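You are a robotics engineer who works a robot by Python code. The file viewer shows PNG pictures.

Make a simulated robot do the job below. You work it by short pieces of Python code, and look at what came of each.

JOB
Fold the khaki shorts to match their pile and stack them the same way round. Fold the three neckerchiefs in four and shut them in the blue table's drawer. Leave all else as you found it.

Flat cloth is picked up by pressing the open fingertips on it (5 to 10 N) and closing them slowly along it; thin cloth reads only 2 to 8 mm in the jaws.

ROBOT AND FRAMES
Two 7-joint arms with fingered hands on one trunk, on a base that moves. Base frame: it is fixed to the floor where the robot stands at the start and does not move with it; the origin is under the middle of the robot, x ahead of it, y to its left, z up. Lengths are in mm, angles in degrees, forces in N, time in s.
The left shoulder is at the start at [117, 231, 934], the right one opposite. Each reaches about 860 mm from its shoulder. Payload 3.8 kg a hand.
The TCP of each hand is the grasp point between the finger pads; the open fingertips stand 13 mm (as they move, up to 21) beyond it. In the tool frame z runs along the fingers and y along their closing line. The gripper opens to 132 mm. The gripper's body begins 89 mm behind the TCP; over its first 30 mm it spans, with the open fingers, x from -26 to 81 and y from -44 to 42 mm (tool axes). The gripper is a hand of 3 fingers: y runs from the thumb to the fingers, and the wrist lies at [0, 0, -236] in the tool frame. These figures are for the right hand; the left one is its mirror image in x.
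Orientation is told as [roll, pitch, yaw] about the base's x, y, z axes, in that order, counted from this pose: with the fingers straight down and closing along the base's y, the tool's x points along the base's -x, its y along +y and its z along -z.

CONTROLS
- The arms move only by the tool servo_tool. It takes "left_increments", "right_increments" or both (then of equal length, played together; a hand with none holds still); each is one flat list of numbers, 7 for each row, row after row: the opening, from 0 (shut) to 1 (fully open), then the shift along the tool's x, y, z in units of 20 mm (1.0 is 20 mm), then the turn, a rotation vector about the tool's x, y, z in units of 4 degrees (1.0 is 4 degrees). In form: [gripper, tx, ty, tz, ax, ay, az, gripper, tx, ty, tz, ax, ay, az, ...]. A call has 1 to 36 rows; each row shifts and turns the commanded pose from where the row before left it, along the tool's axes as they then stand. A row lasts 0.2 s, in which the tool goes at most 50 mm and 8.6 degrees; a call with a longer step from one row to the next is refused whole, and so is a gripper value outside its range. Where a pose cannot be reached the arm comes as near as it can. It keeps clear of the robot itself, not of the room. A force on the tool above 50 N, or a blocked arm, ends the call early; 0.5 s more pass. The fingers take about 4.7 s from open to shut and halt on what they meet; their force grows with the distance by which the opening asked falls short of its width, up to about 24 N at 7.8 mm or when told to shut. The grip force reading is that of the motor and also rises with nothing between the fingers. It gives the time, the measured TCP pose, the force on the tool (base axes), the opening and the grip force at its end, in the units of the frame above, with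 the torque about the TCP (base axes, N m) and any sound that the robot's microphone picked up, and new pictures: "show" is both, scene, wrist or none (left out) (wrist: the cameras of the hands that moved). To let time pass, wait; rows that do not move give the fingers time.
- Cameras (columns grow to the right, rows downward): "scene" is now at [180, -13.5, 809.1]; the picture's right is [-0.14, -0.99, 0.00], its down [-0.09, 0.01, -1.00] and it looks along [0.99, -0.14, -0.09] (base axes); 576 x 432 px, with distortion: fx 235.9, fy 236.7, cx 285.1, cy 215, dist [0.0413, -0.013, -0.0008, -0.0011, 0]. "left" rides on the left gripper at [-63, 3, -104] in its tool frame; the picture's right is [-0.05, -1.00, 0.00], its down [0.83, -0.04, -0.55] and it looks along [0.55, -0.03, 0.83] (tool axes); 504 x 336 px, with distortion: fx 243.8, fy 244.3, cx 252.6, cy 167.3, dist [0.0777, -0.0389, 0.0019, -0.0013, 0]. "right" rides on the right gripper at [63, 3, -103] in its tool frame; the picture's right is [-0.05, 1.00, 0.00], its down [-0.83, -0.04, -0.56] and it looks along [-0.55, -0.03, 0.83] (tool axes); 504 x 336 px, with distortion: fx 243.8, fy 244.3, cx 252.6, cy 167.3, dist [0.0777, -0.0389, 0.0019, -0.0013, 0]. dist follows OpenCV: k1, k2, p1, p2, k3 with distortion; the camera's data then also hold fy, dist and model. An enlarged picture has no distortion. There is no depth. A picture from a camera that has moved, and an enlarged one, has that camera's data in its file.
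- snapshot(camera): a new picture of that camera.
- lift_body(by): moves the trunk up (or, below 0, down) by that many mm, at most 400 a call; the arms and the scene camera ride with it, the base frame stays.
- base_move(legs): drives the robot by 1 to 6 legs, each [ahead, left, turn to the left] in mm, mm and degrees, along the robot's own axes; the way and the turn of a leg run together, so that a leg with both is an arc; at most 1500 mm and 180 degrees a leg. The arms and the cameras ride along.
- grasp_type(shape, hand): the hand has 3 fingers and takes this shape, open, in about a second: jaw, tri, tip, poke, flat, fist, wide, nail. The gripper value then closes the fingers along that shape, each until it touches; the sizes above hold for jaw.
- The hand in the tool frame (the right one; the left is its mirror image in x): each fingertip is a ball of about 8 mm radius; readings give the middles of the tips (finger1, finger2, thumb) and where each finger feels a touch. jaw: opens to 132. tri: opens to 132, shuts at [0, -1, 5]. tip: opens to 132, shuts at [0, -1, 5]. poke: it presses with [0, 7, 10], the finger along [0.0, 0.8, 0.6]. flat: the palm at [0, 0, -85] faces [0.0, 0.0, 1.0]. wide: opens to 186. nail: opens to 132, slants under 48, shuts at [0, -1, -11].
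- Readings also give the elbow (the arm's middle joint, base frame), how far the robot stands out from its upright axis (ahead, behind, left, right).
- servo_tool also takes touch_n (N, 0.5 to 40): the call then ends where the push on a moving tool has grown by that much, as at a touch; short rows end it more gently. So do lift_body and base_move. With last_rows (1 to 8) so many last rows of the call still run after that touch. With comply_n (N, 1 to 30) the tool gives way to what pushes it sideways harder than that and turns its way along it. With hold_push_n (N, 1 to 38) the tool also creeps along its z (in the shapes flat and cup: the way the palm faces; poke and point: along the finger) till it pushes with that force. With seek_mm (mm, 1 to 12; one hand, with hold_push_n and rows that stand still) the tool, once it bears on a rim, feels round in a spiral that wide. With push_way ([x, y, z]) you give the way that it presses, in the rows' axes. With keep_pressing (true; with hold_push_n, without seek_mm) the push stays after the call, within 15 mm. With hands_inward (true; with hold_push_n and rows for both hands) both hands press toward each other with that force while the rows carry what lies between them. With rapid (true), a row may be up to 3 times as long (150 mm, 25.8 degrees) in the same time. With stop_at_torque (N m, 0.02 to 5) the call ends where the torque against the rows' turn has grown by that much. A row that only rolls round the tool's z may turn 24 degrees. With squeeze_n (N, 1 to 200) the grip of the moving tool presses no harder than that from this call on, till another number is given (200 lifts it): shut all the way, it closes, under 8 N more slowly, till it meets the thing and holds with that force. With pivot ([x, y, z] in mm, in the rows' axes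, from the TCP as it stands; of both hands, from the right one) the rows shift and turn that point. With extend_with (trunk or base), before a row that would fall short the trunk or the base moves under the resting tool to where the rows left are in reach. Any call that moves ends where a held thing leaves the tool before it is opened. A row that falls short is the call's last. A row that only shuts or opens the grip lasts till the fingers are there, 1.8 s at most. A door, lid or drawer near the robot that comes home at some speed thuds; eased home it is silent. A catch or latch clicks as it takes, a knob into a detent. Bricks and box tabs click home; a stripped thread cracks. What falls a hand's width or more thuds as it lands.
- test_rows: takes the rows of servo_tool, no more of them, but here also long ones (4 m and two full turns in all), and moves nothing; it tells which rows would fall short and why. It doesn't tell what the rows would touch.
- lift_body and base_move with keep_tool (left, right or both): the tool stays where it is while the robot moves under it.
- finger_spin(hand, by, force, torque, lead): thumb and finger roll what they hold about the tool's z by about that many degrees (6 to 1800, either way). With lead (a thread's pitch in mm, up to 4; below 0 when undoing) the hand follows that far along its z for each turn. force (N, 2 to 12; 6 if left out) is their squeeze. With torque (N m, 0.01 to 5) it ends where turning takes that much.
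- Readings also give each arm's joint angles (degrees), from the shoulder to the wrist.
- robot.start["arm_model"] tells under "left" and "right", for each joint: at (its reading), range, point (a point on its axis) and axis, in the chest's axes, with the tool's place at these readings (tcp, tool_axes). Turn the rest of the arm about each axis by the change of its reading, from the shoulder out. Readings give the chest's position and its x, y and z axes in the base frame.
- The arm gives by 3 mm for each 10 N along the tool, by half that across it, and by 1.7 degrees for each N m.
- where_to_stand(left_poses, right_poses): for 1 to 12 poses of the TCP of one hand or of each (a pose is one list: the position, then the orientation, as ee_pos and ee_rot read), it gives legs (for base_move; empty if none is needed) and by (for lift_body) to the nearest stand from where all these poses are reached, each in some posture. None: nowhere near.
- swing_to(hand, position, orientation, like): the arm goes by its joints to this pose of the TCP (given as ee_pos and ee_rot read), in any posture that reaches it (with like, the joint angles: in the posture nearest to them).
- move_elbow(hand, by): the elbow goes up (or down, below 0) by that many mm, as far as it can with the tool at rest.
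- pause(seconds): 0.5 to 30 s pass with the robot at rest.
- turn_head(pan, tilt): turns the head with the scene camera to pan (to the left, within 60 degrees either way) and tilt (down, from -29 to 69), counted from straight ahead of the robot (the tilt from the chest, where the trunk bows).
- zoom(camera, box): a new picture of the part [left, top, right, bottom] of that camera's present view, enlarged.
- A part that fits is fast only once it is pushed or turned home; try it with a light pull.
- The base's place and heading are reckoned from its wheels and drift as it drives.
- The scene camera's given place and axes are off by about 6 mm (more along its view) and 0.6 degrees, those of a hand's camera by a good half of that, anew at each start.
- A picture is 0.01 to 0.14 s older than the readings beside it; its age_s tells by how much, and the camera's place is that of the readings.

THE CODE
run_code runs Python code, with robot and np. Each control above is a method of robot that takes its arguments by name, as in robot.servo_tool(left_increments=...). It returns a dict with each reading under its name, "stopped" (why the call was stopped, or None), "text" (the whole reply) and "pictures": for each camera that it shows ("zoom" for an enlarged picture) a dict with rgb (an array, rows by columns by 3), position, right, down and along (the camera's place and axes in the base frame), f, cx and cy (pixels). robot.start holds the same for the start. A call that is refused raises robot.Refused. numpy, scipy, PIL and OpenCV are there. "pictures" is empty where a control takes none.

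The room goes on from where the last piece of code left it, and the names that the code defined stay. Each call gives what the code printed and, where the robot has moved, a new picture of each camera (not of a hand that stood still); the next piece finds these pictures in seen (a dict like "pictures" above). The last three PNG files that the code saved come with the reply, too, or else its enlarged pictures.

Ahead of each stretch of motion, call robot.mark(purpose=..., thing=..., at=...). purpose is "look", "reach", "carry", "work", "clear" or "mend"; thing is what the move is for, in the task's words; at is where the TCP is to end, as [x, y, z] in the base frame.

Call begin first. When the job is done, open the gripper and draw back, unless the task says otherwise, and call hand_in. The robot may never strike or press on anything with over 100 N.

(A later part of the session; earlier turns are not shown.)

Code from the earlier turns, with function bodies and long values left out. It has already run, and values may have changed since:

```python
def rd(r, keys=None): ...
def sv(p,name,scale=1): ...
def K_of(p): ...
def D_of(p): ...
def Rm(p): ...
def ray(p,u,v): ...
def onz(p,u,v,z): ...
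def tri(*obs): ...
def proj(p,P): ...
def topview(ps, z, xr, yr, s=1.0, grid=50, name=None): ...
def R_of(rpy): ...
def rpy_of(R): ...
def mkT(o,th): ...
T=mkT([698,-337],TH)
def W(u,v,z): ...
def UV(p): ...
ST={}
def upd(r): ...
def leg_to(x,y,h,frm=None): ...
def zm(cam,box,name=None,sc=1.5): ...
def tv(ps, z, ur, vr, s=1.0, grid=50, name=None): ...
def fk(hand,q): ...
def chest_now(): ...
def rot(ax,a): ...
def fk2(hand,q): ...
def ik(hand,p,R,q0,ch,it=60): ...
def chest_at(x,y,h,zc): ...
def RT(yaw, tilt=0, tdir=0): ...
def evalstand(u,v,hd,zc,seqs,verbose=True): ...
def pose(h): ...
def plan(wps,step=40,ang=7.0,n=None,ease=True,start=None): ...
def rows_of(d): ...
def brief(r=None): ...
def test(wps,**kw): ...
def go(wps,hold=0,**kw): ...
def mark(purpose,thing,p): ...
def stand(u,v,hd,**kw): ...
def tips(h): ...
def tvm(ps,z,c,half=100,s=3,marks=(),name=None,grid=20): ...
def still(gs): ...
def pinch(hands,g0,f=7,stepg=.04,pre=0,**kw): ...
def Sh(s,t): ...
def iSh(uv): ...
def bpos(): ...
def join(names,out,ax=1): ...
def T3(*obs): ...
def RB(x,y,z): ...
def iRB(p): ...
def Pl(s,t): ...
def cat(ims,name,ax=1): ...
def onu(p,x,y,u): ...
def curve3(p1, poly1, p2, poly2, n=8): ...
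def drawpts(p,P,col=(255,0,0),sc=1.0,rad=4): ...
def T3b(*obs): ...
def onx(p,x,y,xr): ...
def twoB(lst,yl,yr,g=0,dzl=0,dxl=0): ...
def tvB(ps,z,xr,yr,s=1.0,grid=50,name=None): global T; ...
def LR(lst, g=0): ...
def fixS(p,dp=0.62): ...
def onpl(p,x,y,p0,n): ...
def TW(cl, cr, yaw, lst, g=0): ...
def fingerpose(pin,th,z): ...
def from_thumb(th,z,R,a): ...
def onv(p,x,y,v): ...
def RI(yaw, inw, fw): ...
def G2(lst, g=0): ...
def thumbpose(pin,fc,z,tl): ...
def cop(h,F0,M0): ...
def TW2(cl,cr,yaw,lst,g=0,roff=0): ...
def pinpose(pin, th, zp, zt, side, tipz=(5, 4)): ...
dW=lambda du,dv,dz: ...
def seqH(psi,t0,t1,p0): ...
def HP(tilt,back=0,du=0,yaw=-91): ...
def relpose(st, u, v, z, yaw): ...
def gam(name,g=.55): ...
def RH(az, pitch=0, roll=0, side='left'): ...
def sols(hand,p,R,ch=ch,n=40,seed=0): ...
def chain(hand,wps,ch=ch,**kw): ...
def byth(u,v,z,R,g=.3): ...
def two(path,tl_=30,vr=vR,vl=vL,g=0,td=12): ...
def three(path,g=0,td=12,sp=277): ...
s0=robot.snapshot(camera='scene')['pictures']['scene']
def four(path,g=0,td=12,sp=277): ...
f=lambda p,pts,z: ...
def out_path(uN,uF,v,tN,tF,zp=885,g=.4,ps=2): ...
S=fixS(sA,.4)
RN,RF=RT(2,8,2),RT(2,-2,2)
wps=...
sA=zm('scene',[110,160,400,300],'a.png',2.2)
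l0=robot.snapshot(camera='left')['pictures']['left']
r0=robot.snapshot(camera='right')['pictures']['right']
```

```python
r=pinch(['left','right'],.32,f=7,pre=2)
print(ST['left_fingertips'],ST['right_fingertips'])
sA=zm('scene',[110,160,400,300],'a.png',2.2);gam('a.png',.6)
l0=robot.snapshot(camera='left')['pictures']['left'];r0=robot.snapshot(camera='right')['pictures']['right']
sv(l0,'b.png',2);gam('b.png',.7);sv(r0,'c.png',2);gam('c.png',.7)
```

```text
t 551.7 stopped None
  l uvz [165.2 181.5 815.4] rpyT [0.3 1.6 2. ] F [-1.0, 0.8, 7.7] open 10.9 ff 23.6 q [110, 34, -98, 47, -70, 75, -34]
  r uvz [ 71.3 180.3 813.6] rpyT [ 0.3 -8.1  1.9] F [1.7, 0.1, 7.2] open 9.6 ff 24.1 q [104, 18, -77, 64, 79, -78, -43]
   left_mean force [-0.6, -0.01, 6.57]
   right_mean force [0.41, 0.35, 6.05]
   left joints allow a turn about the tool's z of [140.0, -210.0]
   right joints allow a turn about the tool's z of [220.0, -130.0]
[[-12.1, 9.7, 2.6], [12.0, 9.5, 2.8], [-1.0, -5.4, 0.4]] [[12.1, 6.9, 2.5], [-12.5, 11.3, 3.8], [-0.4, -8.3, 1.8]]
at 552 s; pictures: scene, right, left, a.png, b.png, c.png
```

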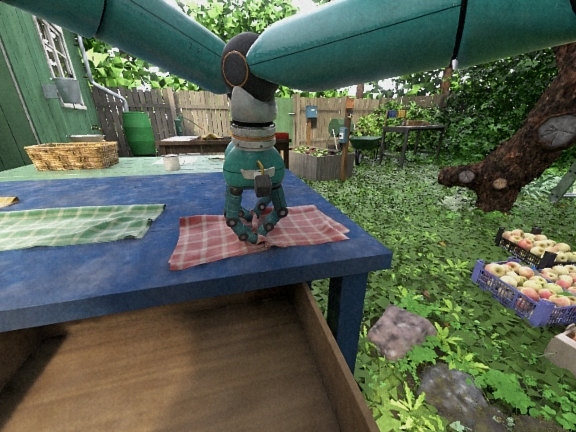

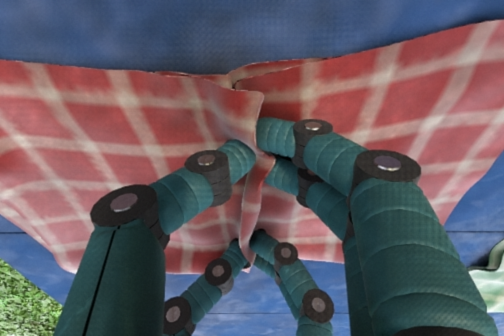

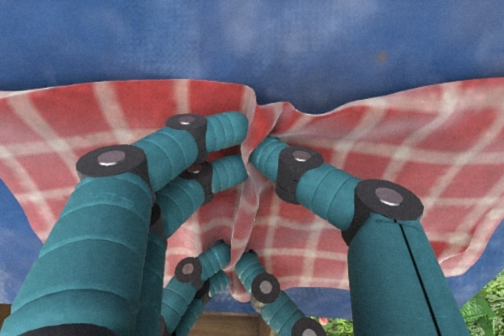

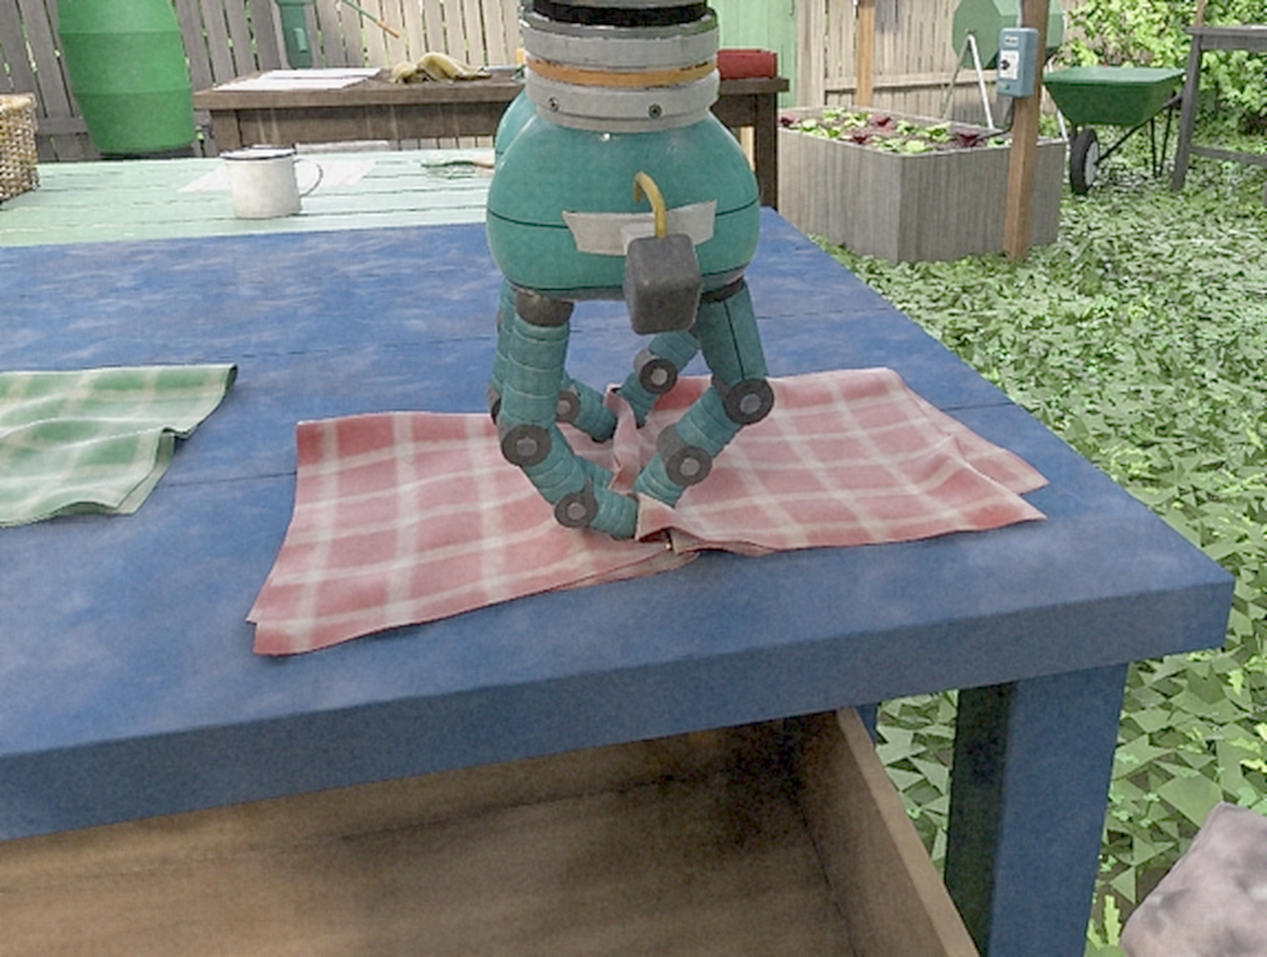

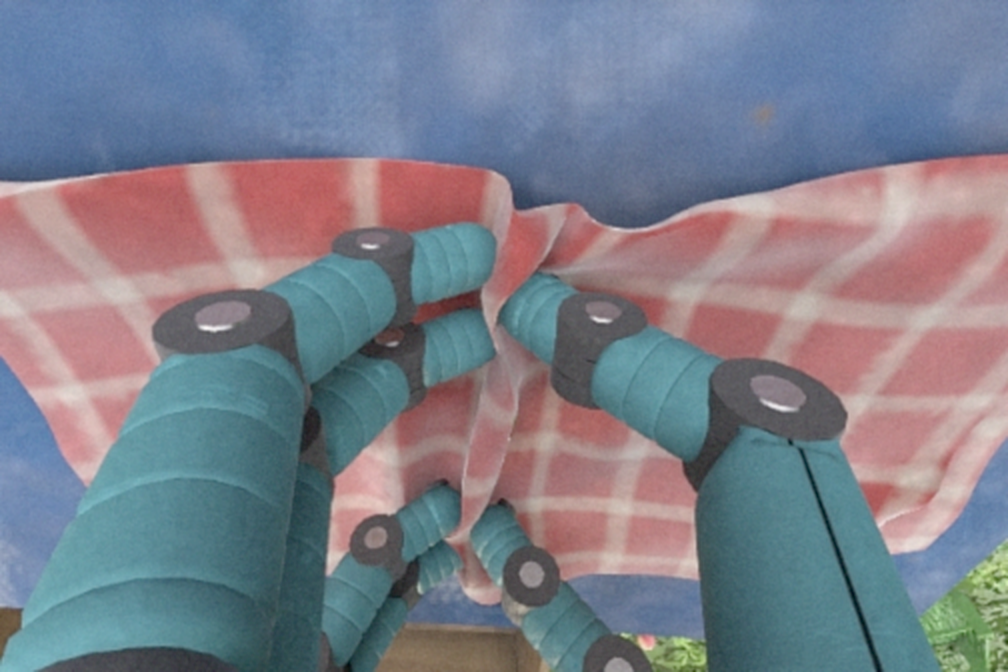

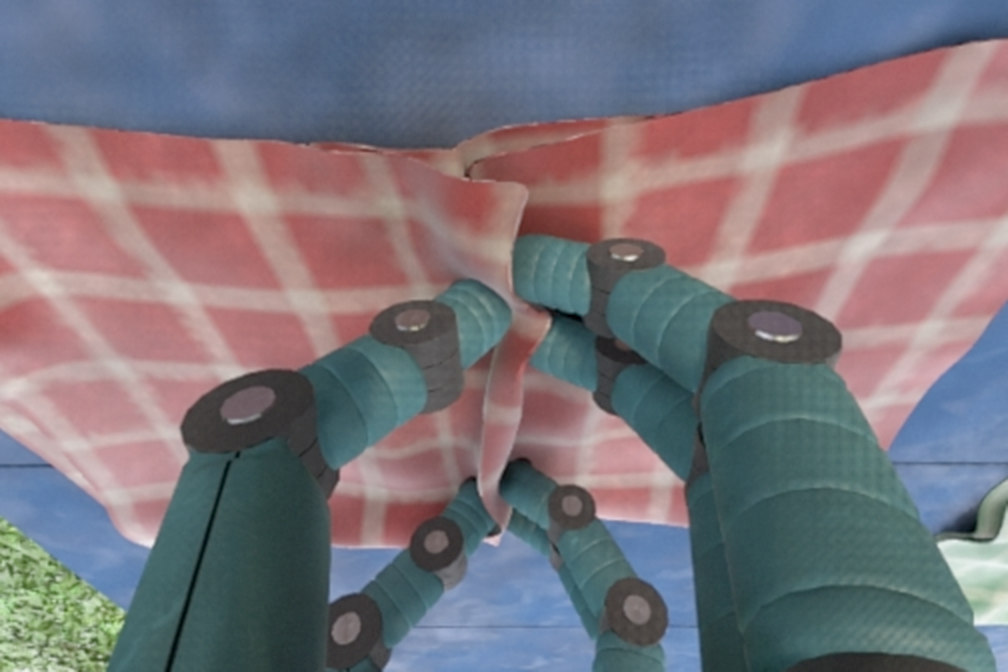

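```python
mark('work','red neckerchief',W(71,180,995))
r=go({'left':[(W(164.5,181.5,885),RF,0)],'right':[(W(71.5,180,884),RN,0)]},step=14)
sA=zm('scene',[110,130,400,300],'a.png',2.2);gam('a.png',.6)
l0=robot.snapshot(camera='left')['pictures']['left'];r0=robot.snapshot(camera='right')['pictures']['right']
sv(l0,'b.png',2);gam('b.png',.7);sv(r0,'c.png',2);gam('c.png',.7)
```

```text
t 553.6 stopped None
  l uvz [164.5 182.1 881.5] rpyT [-0.2  2.4  1.9] F [-1.8, 0.2, -0.7] open 9.0 ff 23.5 q [115, 37, -96, 50, -68, 81, -34]
  r uvz [ 71.9 179.1 879.8] rpyT [-0.2 -7.9  2.1] F [2.0, -0.3, -0.4] open 3.7 ff 10.7 q [110, 20, -73, 66, 82, -84, -43]
   left joints allow a turn about the tool's z of [140.0, -210.0]
   right joints allow a turn about the tool's z of [220.0, -130.0]
at 554 s; pictures: scene, right, left, a.png, b.png, c.png
```

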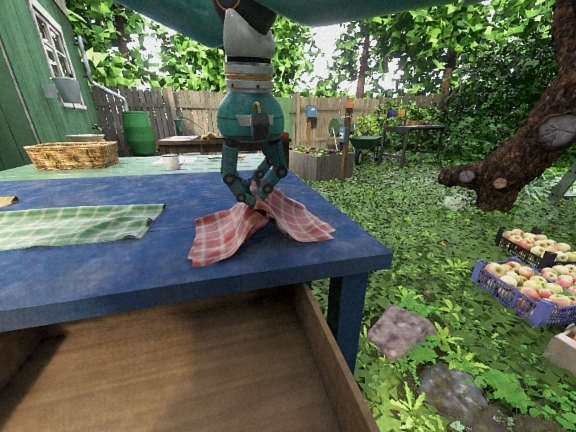

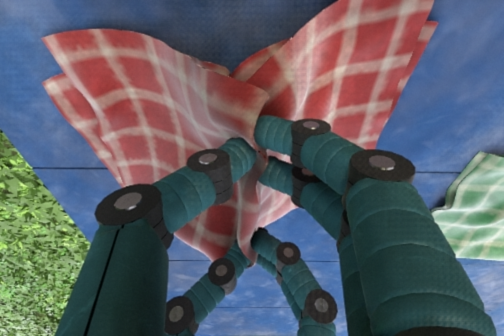

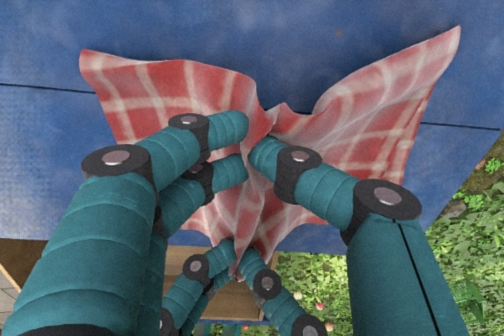

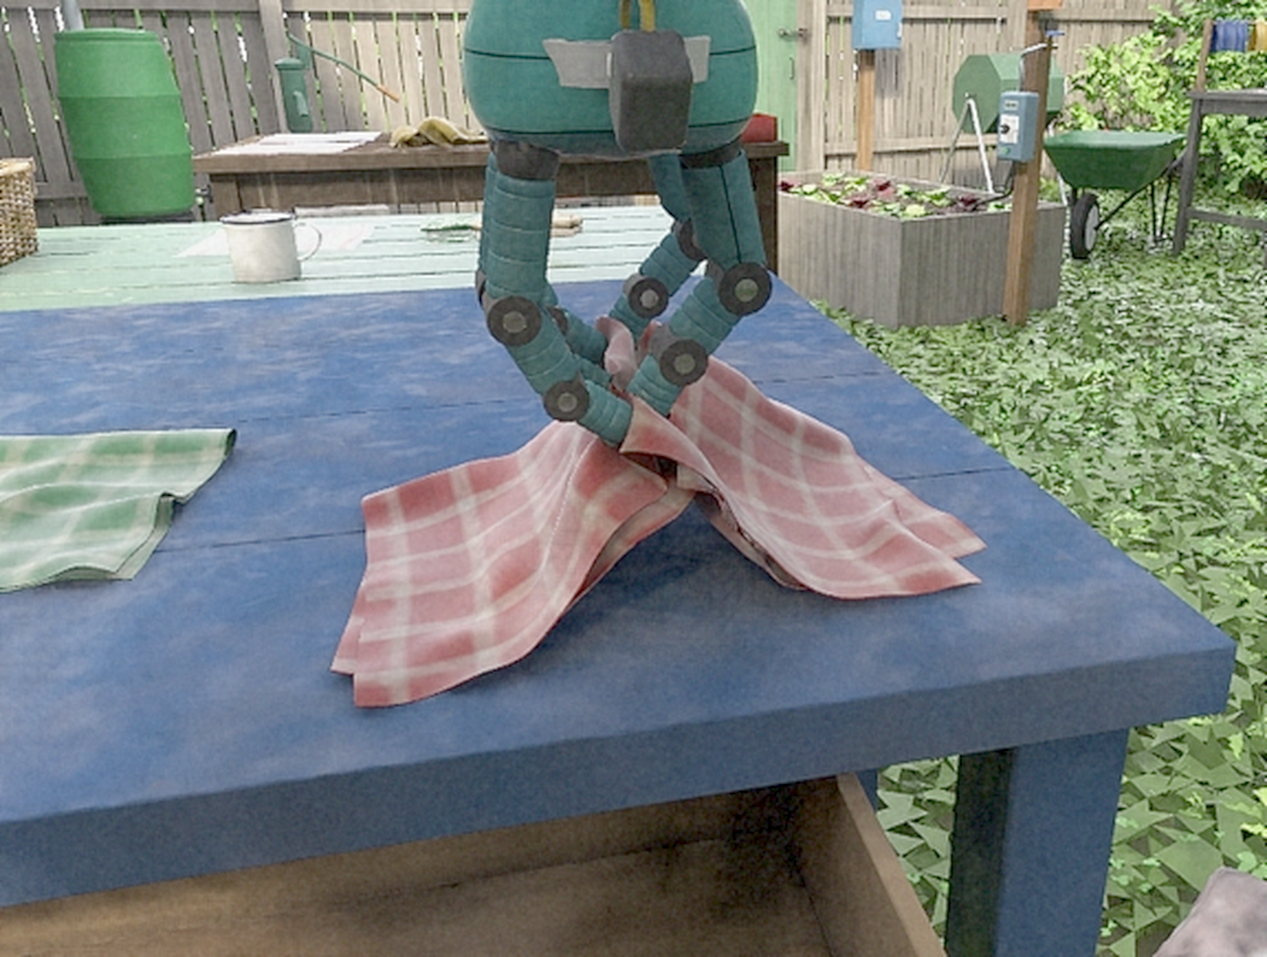

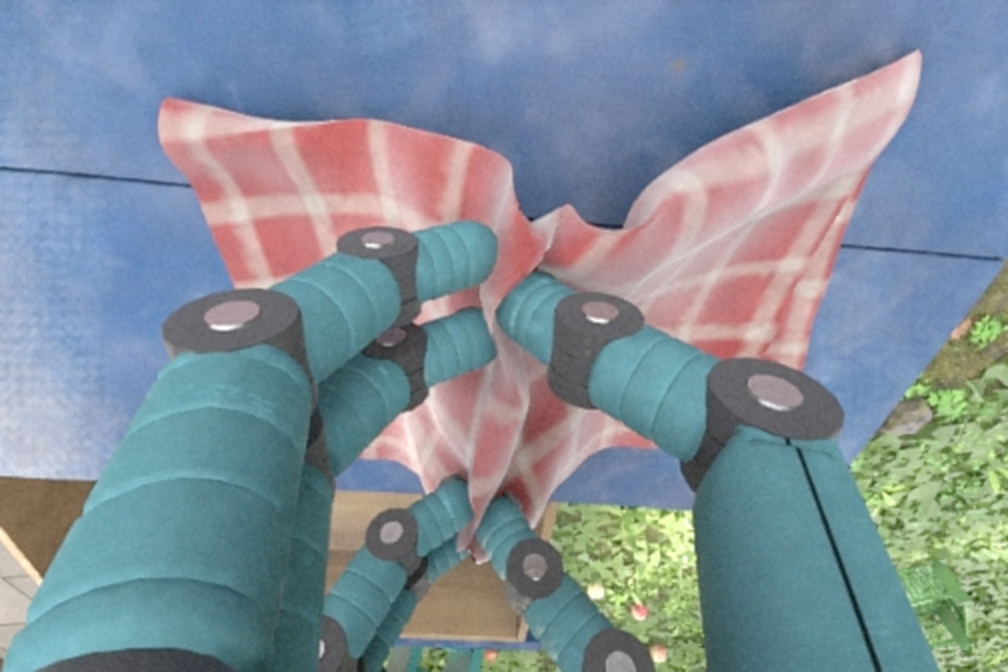

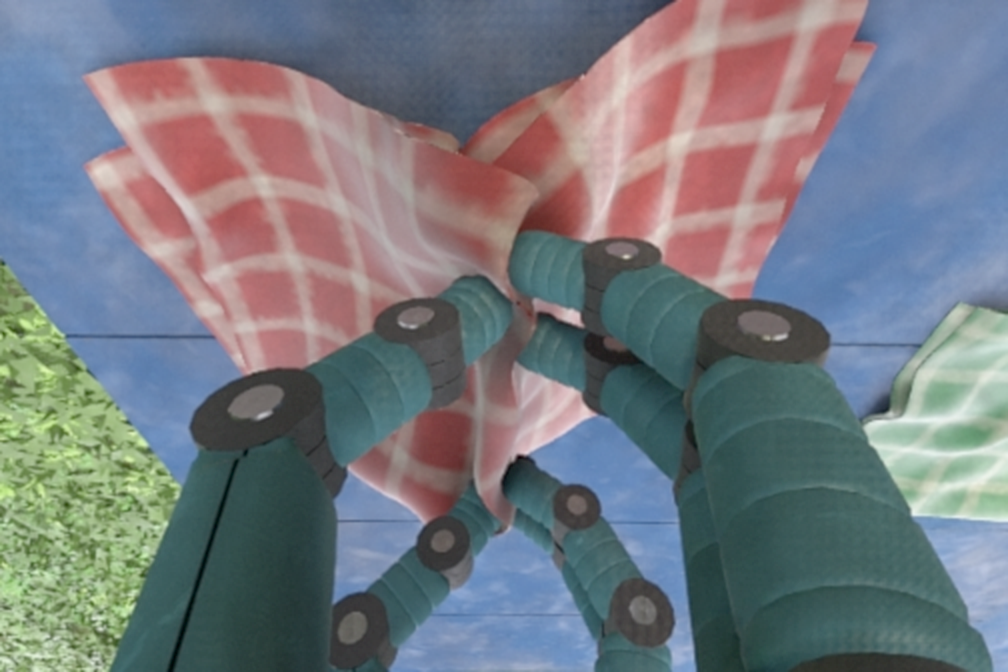

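```python
sA=zm('scene',[215,175,315,250],'a.png',2);gam('a.png',.55)
rA=zm('right',[190,50,330,200],'b.png',1.8);gam('b.png',.6)
lA=zm('left',[200,90,330,290],'c.png',2);gam('c.png',.7)
print(ST['left_fingertips'],ST['right_fingertips'])
print([k for k in ST]); print({k:ST[k] for k in ST if 'touch' in k or 'feel' in k})
```

```text
[[-11.8, 9.9, 3.9], [12.0, 9.5, 2.8], [-1.0, -5.4, 0.4]] [[12.6, 7.0, 4.0], [-11.6, 8.4, 3.6], [-0.4, -7.9, 3.4]]
['stopped', 'time_s', 'left_ee_pos', 'left_ee_rot', 'left_wrist_force', 'left_moment', 'left_opening', 'left_finger_force', 'left_shape', 'left_fingertips', 'left_joint angles', 'left_elbow', 'right_ee_pos', 'right_ee_rot', 'right_wrist_force', 'right_moment', 'right_opening', 'right_finger_force', 'right_shape', 'right_fingertips', 'right_joint angles', 'right_elbow', 'trunk travel left (down, up)', 'robot x, y, heading', 'stands out', 'chest position', 'chest axes', 'head pan, tilt', 'arm_model', "left joints allow a turn about the tool's z of", "right joints allow a turn about the tool's z of", 'left_mean force', 'left_touch', 'right_mean force', 'right_touch', 'stopped in row 3 (right hand)', 'stopped in row 7 (right hand)', 'right_still pressing with', 'stopped in row 2 (right hand)', 'stopped in row 5 (right hand)', 'taken', 'every row is in reach', 'right fingertips at the last pose, as now bent (base frame)', 'stopped in row 8 (left hand)', 'stopped in row 6 (left hand)']
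{'left_touch': [None, [15.4, 7.2, 13.0], None], 'right_touch': [None, None, [0.2, -1.3, -2.7]]}
at 554 s; pictures: a.png, b.png, c.png
```

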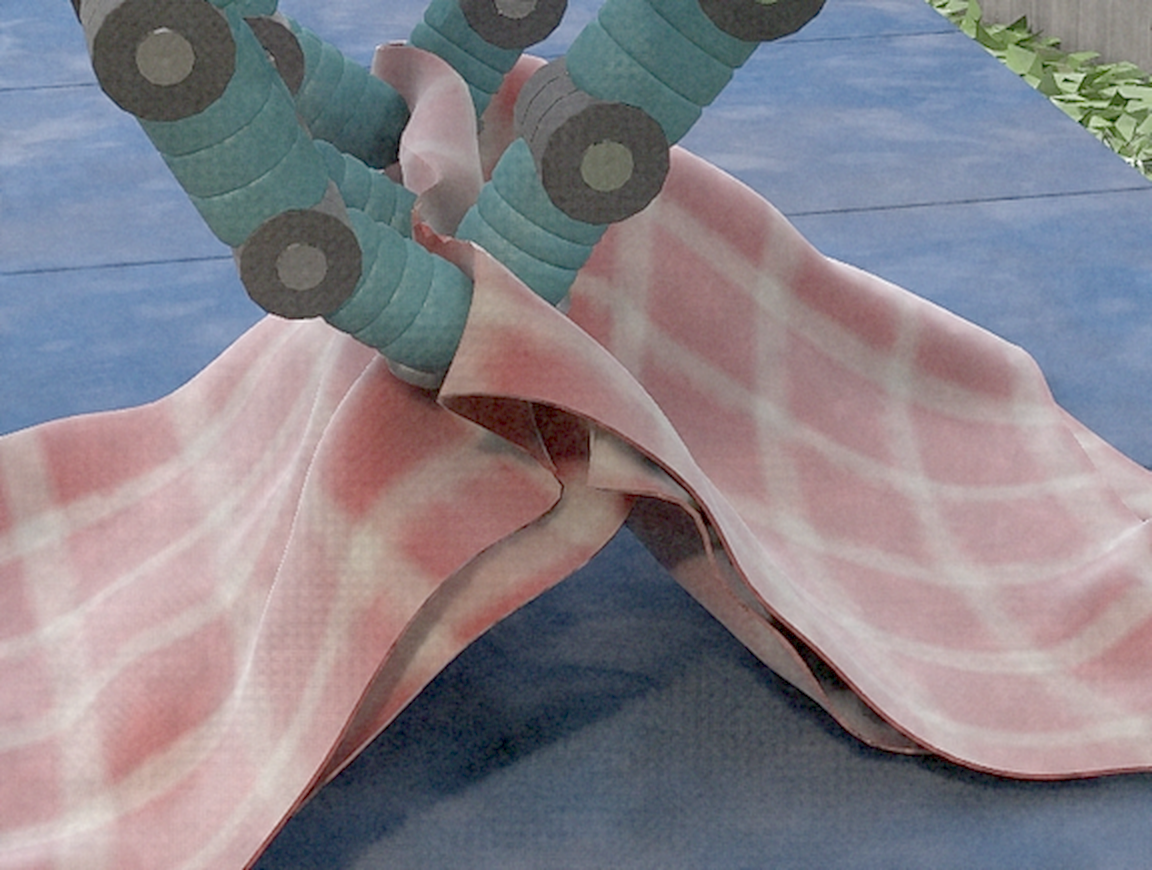

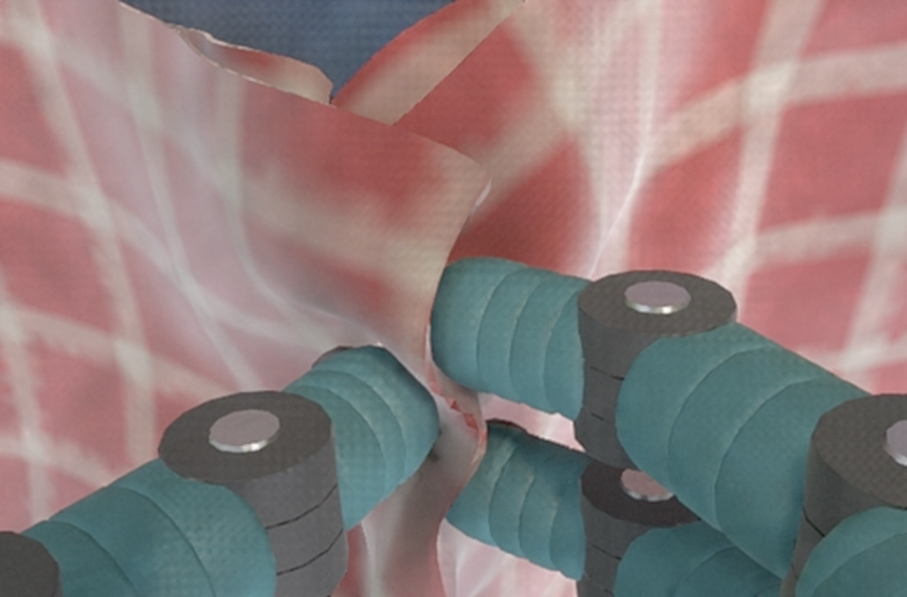

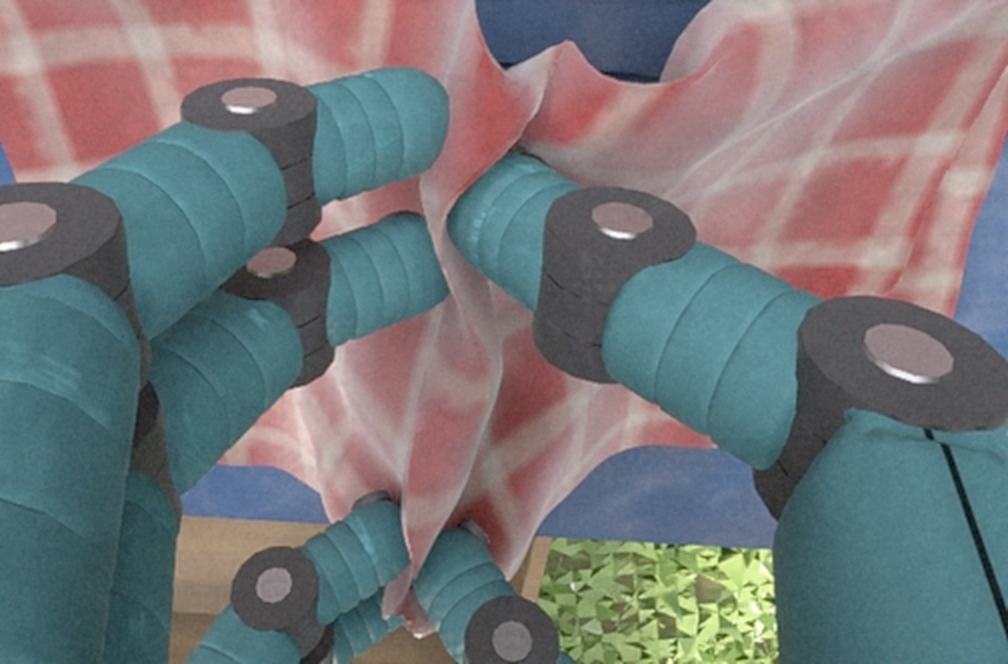

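```python
Rl=rot([0,0,1],np.radians(T['th']))@R_of([29.2,-5.9,-91.7]);pl=W(199.6,322.2,978.6)
S=fixS(s0,.4)
print('tips check',proj(S,[pl])*2, 'cam centre',proj(S,[pl+Rl@np.array([-63,3,-104])])*2)
for x,y in [(388,80),(380,120),(352,108),(366,68),(182,75),(215,135)]:
    o,d=ray(S,x/2,y/2);ol,dl=Rl.T@(o-pl),Rl.T@d
    print((x,y),[(ol+dl*(yy-ol[1])/dl[1]).round(0).tolist() for yy in(-12,3,18)])
s1=robot.snapshot(camera='scene')['pictures']['scene']
print('table edge L cam',f(l0,[(5,478),(330,490),(700,507)],803))
def lay(uN,uF,vs,sg,path,tN=8,tF=-2,ps=0,g=0):
    def Rr(t,ln): return rot(dW(1,0,0),np.radians(-sg*ln))@RT(ps,t,ps)
    return {'left':[(W(uF,vs+sg*dv,z),Rr(tF,ln),g) for dv,z,ln in path],'right':[(W(uN,vs+sg*dv,z),Rr(tN,ln),g) for dv,z,ln in path]}
P=[(15,900,0),(0,836,0),(25,818,3),(65,795,8),(105,760,13),(135,725,17),(150,706,18),(200,740,10)]
w=lay(-215,-124,150,1,P)
print((w['right'][-2][1][:,2]@dW(0,1,0)))
for ub,vb,hd in [(-612,329,-20.4),(-640,340,-20.4)]:
    print(ub,vb,hd);evalstand(ub,vb,hd,1118,{h:[(p,R) for p,R,g in x][::2]+[x[-2][:2]] for h,x in w.items()})
print(ST['stands out'])
```

```text
tips check [[313.89102328 252.53905149]] cam centre [[348.71066747 108.77273628]]
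(388, 80) [[-96.0, -12.0, -124.0], [-95.0, 3.0, -120.0], [-94.0, 18.0, -116.0]]
(380, 120) [[-84.0, -12.0, -101.0], [-83.0, 3.0, -96.0], [-81.0, 18.0, -91.0]]
(352, 108) [[-67.0, -12.0, -109.0], [-65.0, 3.0, -104.0], [-64.0, 18.0, -100.0]]
(366, 68) [[-83.0, -12.0, -131.0], [-82.0, 3.0, -127.0], [-81.0, 18.0, -124.0]]
(182, 75) [[27.0, -12.0, -130.0], [32.0, 3.0, -127.0], [37.0, 18.0, -123.0]]
(215, 135) [[26.0, -12.0, -97.0], [31.0, 3.0, -92.0], [36.0, 18.0, -87.0]]
table edge L cam [[-18.0, 442.0], [-18.0, 268.0], [-16.0, 48.0]]
-0.3060096622279874
-612 329 -20.4
  l rel [515.  16. 900.] ext 497 err 0.1 0.0 [123.  39. -97.  85. -70.  74.  -3.] elb [-154.  452. 1210.]
  l rel [511.  26. 818.] ext 487 err 0.2 0.0 [ 116.   40. -100.   88.  -77.   63.   -1.] elb [-144.  462. 1168.]
  l rel [483. 101. 760.] ext 429 err 0.0 0.0 [ 107.   56. -105.  104.  -89.   46.   -0.] elb [-139.  563. 1144.]
  l rel [468. 143. 706.] ext 423 err 0.1 0.0 [  99.   61. -108.  106.  -96.   35.   -4.] elb [-147.  606. 1115.]
  l rel [468. 143. 706.] ext 423 err 0.1 0.0 [  99.   61. -108.  106.  -96.   35.   -4.] elb [-147.  606. 1115.]
  r rel [429. -15. 900.] ext 385 err 0.2 0.0 [104.  44. -71. 115.  83. -89. -17.] elb [-364. -110. 1128.]
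  r rel [426.  -6. 818.] ext 398 err 0.1 0.0 [ 99.  38. -79. 112.  72. -85. -15.] elb [-354.  -91. 1084.]
  r rel [398.  69. 760.] ext 460 err 0.0 0.0 [100.  16. -87.  96.  67. -91.  -8.] elb [-315.   23. 1052.]
  r rel [382. 111. 706.] ext 514 err 0.2 0.0 [ 98.   2. -92.  80.  64. -90.  -8.] elb [-318.   96. 1020.]
  r rel [382. 111. 706.] ext 514 err 0.2 0.0 [ 98.   2. -92.  80.  64. -90.  -8.] elb [-318.   96. 1020.]
-640 340 -20.4
  l rel [545.  16. 900.] ext 524 err 0.0 0.0 [122.  37. -97.  76. -69.  76.  -8.] elb [-184.  449. 1201.]
  l rel [541.  25. 818.] ext 514 err 0.2 0.0 [ 115.   37. -100.   80.  -75.   65.   -7.] elb [-174.  461. 1159.]
  l rel [513. 100. 760.] ext 457 err 0.0 0.0 [ 106.   54. -103.   97.  -85.   48.   -7.] elb [-166.  564. 1137.]
  l rel [498. 142. 706.] ext 450 err 0.1 0.0 [  98.   59. -105.   99.  -89.   37.  -12.] elb [-173.  608. 1107.]
  l rel [498. 142. 706.] ext 450 err 0.1 0.0 [  98.   59. -105.   99.  -89.   37.  -12.] elb [-173.  608. 1107.]
  r rel [459. -16. 900.] ext 411 err 0.0 0.0 [104.  44. -71. 109.  83. -88. -23.] elb [-391.  -98. 1128.]
  r rel [456.  -7. 818.] ext 422 err 0.1 0.0 [ 99.  38. -78. 106.  73. -84. -20.] elb [-381.  -79. 1085.]
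  r rel [428.  68. 760.] ext 478 err 0.0 0.0 [101.  16. -86.  91.  67. -89. -13.] elb [-342.   32. 1054.]
  r rel [412. 111. 706.] ext 529 err 0.2 0.0 [ 98.   2. -91.  75.  64. -89. -14.] elb [-346.  105. 1022.]
  r rel [412. 111. 706.] ext 529 err 0.2 0.0 [ 98.   2. -91.  75.  64. -89. -14.] elb [-346.  105. 1022.]
[730.0, 280.0, 350.0, 310.0]
at 554 s; pictures: none, as the robot has not moved
```

```python
mark('carry','red neckerchief',W(-215,300,706))
r=go({'left':[(W(162,181.5,900),RF,0),(W(161,181.5,985),RF,0)],'right':[(W(73,179.5,899),RN,0),(W(73,179.5,984),RN,0)]},step=20)
sA=zm('scene',[180,90,340,280],'a.png',2);gam('a.png',.6)
l0=robot.snapshot(camera='left')['pictures']['left'];r0=robot.snapshot(camera='right')['pictures']['right']
sv(l0,'b.png',2);gam('b.png',.7);sv(r0,'c.png',2);gam('c.png',.7)
```

```text
t 555.5 stopped None
  l uvz [161.3 181.  985. ] rpyT [0.1 1.8 1.9] F [-0.7, -0.5, -1.0] open 9.0 ff 24.1 q [124, 39, -94, 48, -67, 90, -34]
  r uvz [ 72.5 179.5 984.5] rpyT [-0.1 -7.9  2.2] F [0.4, -0.2, -0.7] open 2.6 ff 11.0 q [119, 21, -68, 63, 88, -93, -45]
   left joints allow a turn about the tool's z of [140.0, -210.0]
   right joints allow a turn about the tool's z of [220.0, -120.0]
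at 557 s; pictures: scene, right, left, a.png, b.png, c.png
```

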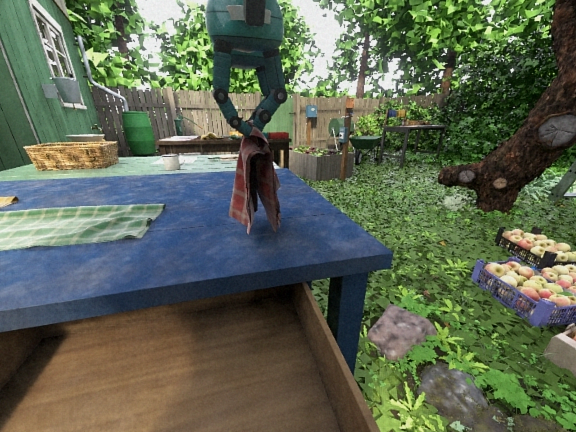

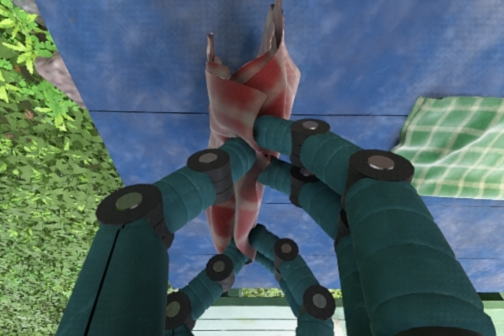

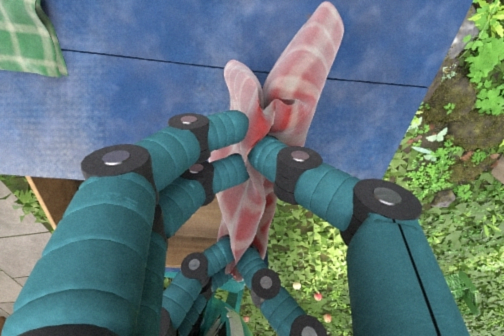

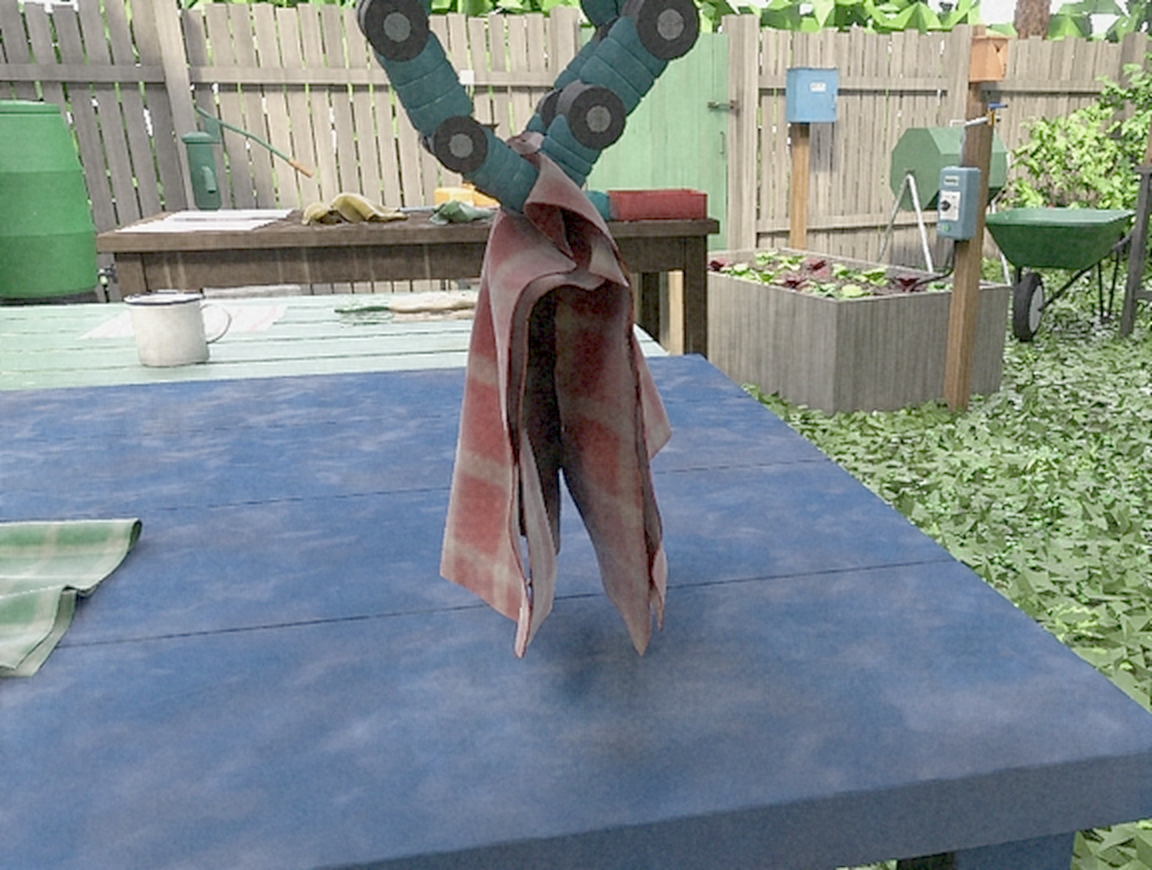

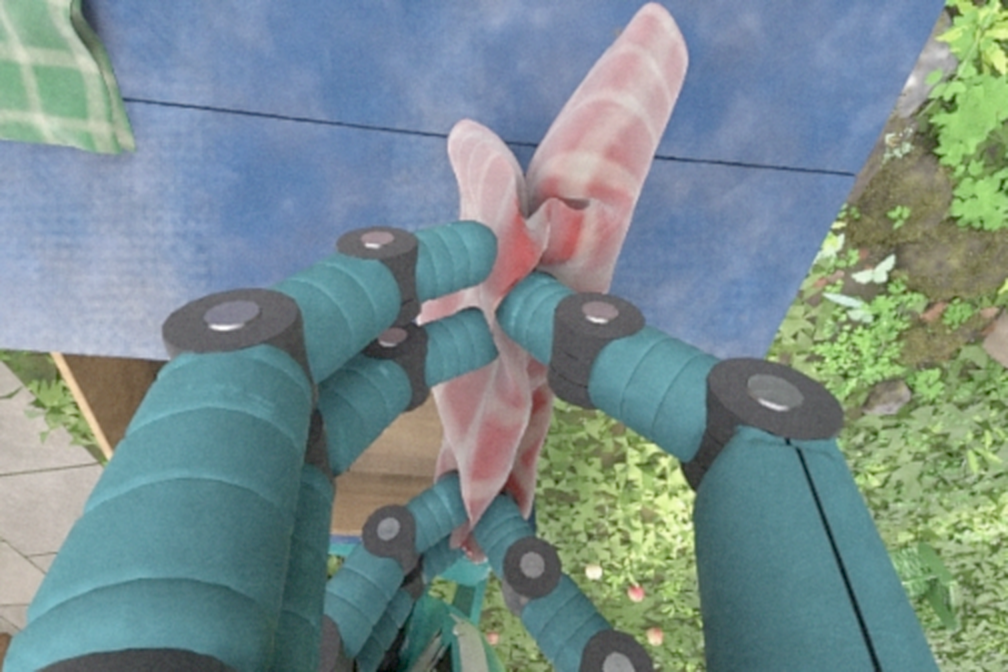

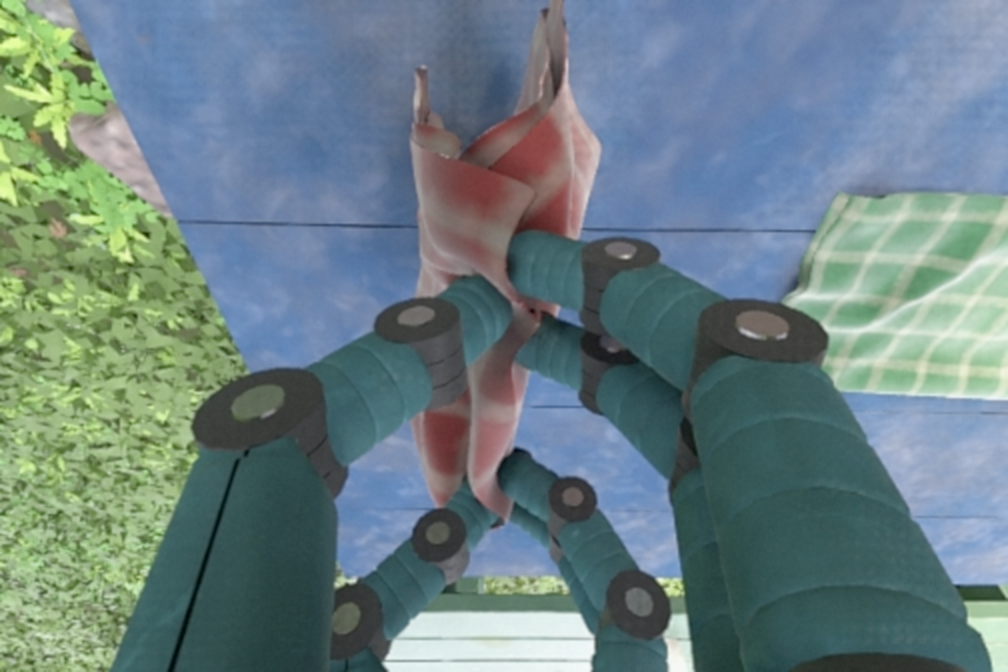

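```python
r=upd(robot.base_move(legs=[[-140,0,0]]));print(bpos(),r['stopped']);brief()
uN,uF=-213,-123
w=lay(uN,uF,150,1,[(45,975,0),(20,900,0),(12,862,0)])
w['left'][0]=(W(-70,197,980),w['left'][0][1],0);w['right'][0]=(W(-159,196,980),w['right'][0][1],0)
t_=test(w,step=25)
if 'every row' in t_['text']:
    r=go(w,step=25)
    r=upd(robot.turn_head(pan=0,tilt=42))
    sA=zm('scene',[150,60,480,400],'a.png',2);gam('a.png',.6)
    l0=robot.snapshot(camera='left')['pictures']['left'];r0=robot.snapshot(camera='right')['pictures']['right']
    sv(l0,'b.png',2);gam('b.png',.7);sv(r0,'c.png',2);gam('c.png',.7)
```

```text
[-616.   333.2  -20.5] None
  l uvz [ 27.9 229.5 985.7] rpyT [0.1 1.7 1.8] F [-1.1, -0.3, -0.6] open 9.0 ff 24.5 q [124, 39, -94, 48, -67, 90, -34]
  r uvz [-60.9 228.2 984.9] rpyT [-0.1 -8.   2.2] F [0.6, 0.1, -0.4] open 2.1 ff 10.6 q [119, 21, -68, 63, 88, -93, -45]
11 rows: every row is in reach
left fingertips at the last pose, as now bent (base frame): [[635.0, -143.0, 857.0], [612.0, -139.0, 858.0], [620.0, -155.0, 861.0]]
right fingertips at the last pose, as now bent (base frame): [[525.0, -117.0, 856.0], [548.0, -123.0, 859.0], [532.0, -134.0, 859.0]]
t 561.7 stopped None
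  l uvz [-123.1  161.4  861.5] rpyT [ 0.1  2.2 -0.1] F [-0.7, 0.2, -0.6] open 9.0 ff 24.0 q [119, 36, -98, 81, -73, 72, -4]
  r uvz [-212.7  161.   861.3] rpyT [-0.2 -7.7 -0.1] F [0.5, 0.0, -0.5] open 2.1 ff 10.8 q [100, 43, -72, 113, 78, -87, -19]
   left joints allow a turn about the tool's z of [170.0, -200.0]
   right joints allow a turn about the tool's z of [200.0, -150.0]
at 563 s; pictures: scene, right, left, a.png, b.png, c.png
```

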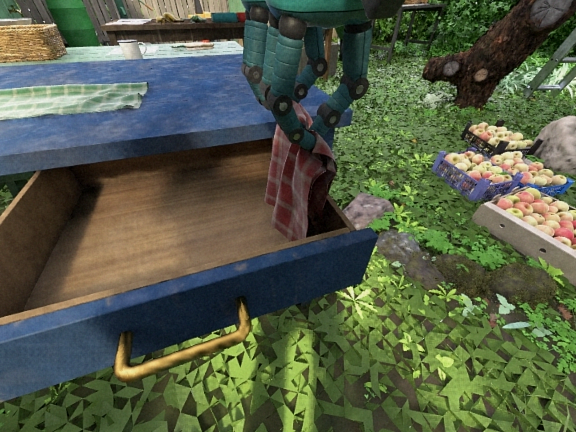

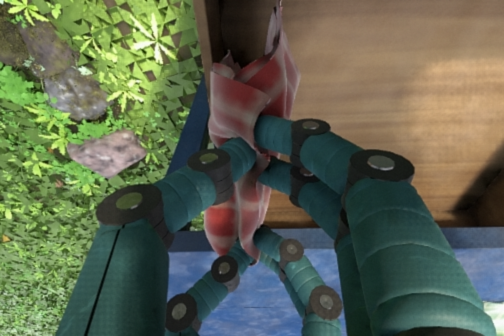

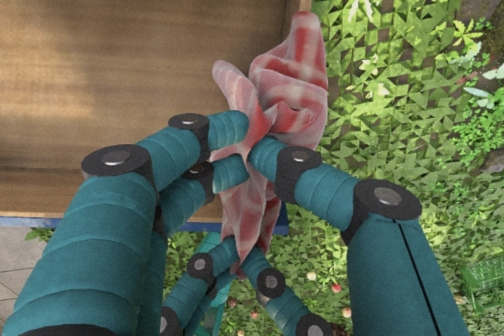

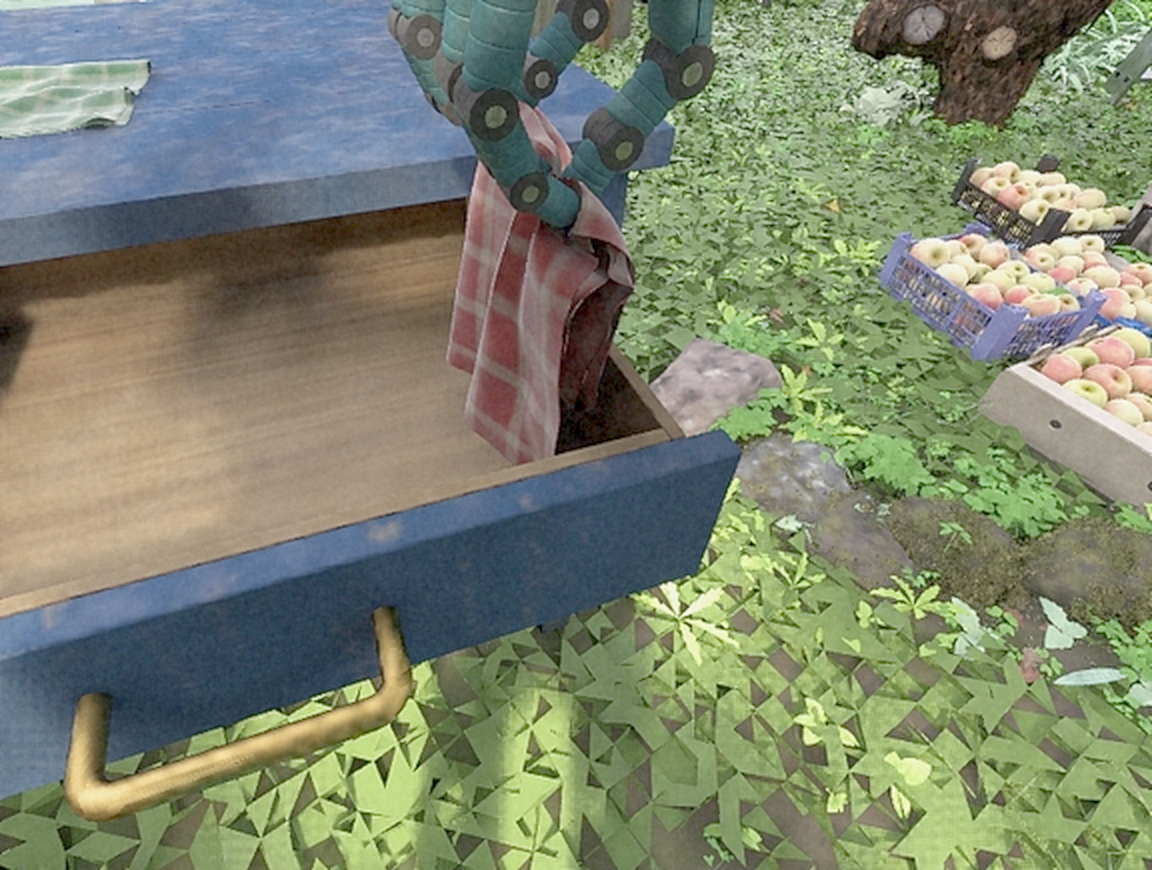

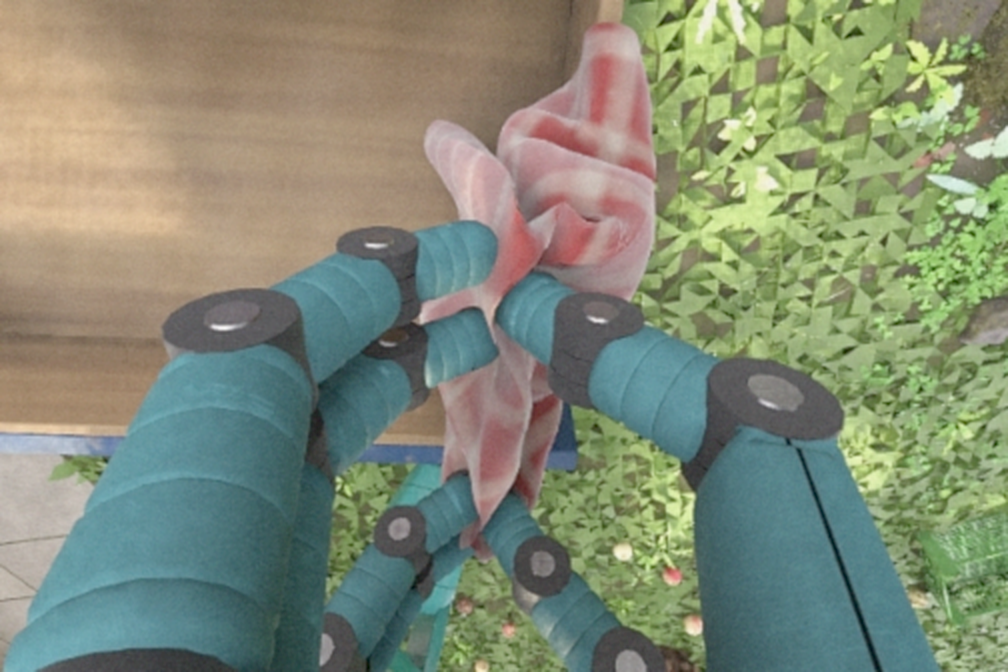

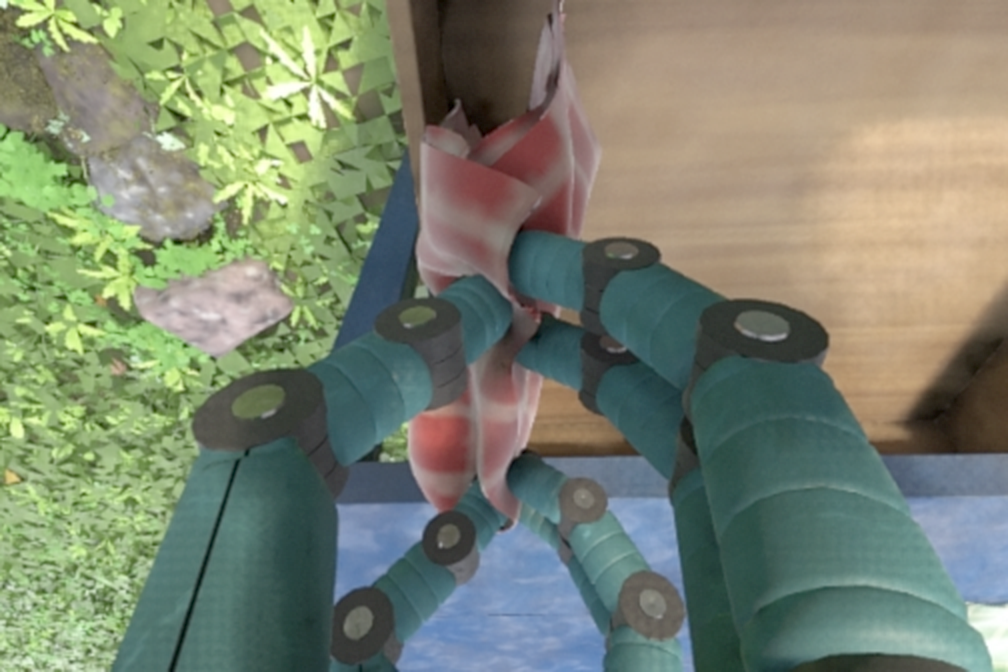

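```python
mark('mend','red neckerchief',W(uN,200,870))
w=lay(uN,uF,150,1,[(25,895,0),(52,900,2),(54,868,2)])
r=go(w,step=16)
sA=zm('scene',[200,60,400,300],'a.png',2);gam('a.png',.6)
l0=robot.snapshot(camera='left')['pictures']['left'];r0=robot.snapshot(camera='right')['pictures']['right']
sv(l0,'b.png',2);gam('b.png',.7);sv(r0,'c.png',2);gam('c.png',.7)
```

```text
t 564.9 stopped None
  l uvz [-123.   204.6  867.8] rpyT [-2.1  1.7  0.1] F [-0.8, -0.4, -0.9] open 8.8 ff 24.4 q [119, 46, -97, 93, -76, 69, -1]
  r uvz [-213.3  204.3  868.1] rpyT [-2.1 -8.2  0.3] F [1.1, -0.1, -0.5] open 2.1 ff 10.5 q [104, 36, -74, 111, 78, -89, -14]
   left joints allow a turn about the tool's z of [170.0, -200.0]
   right joints allow a turn about the tool's z of [190.0, -160.0]
at 566 s; pictures: scene, right, left, a.png, b.png, c.png
```

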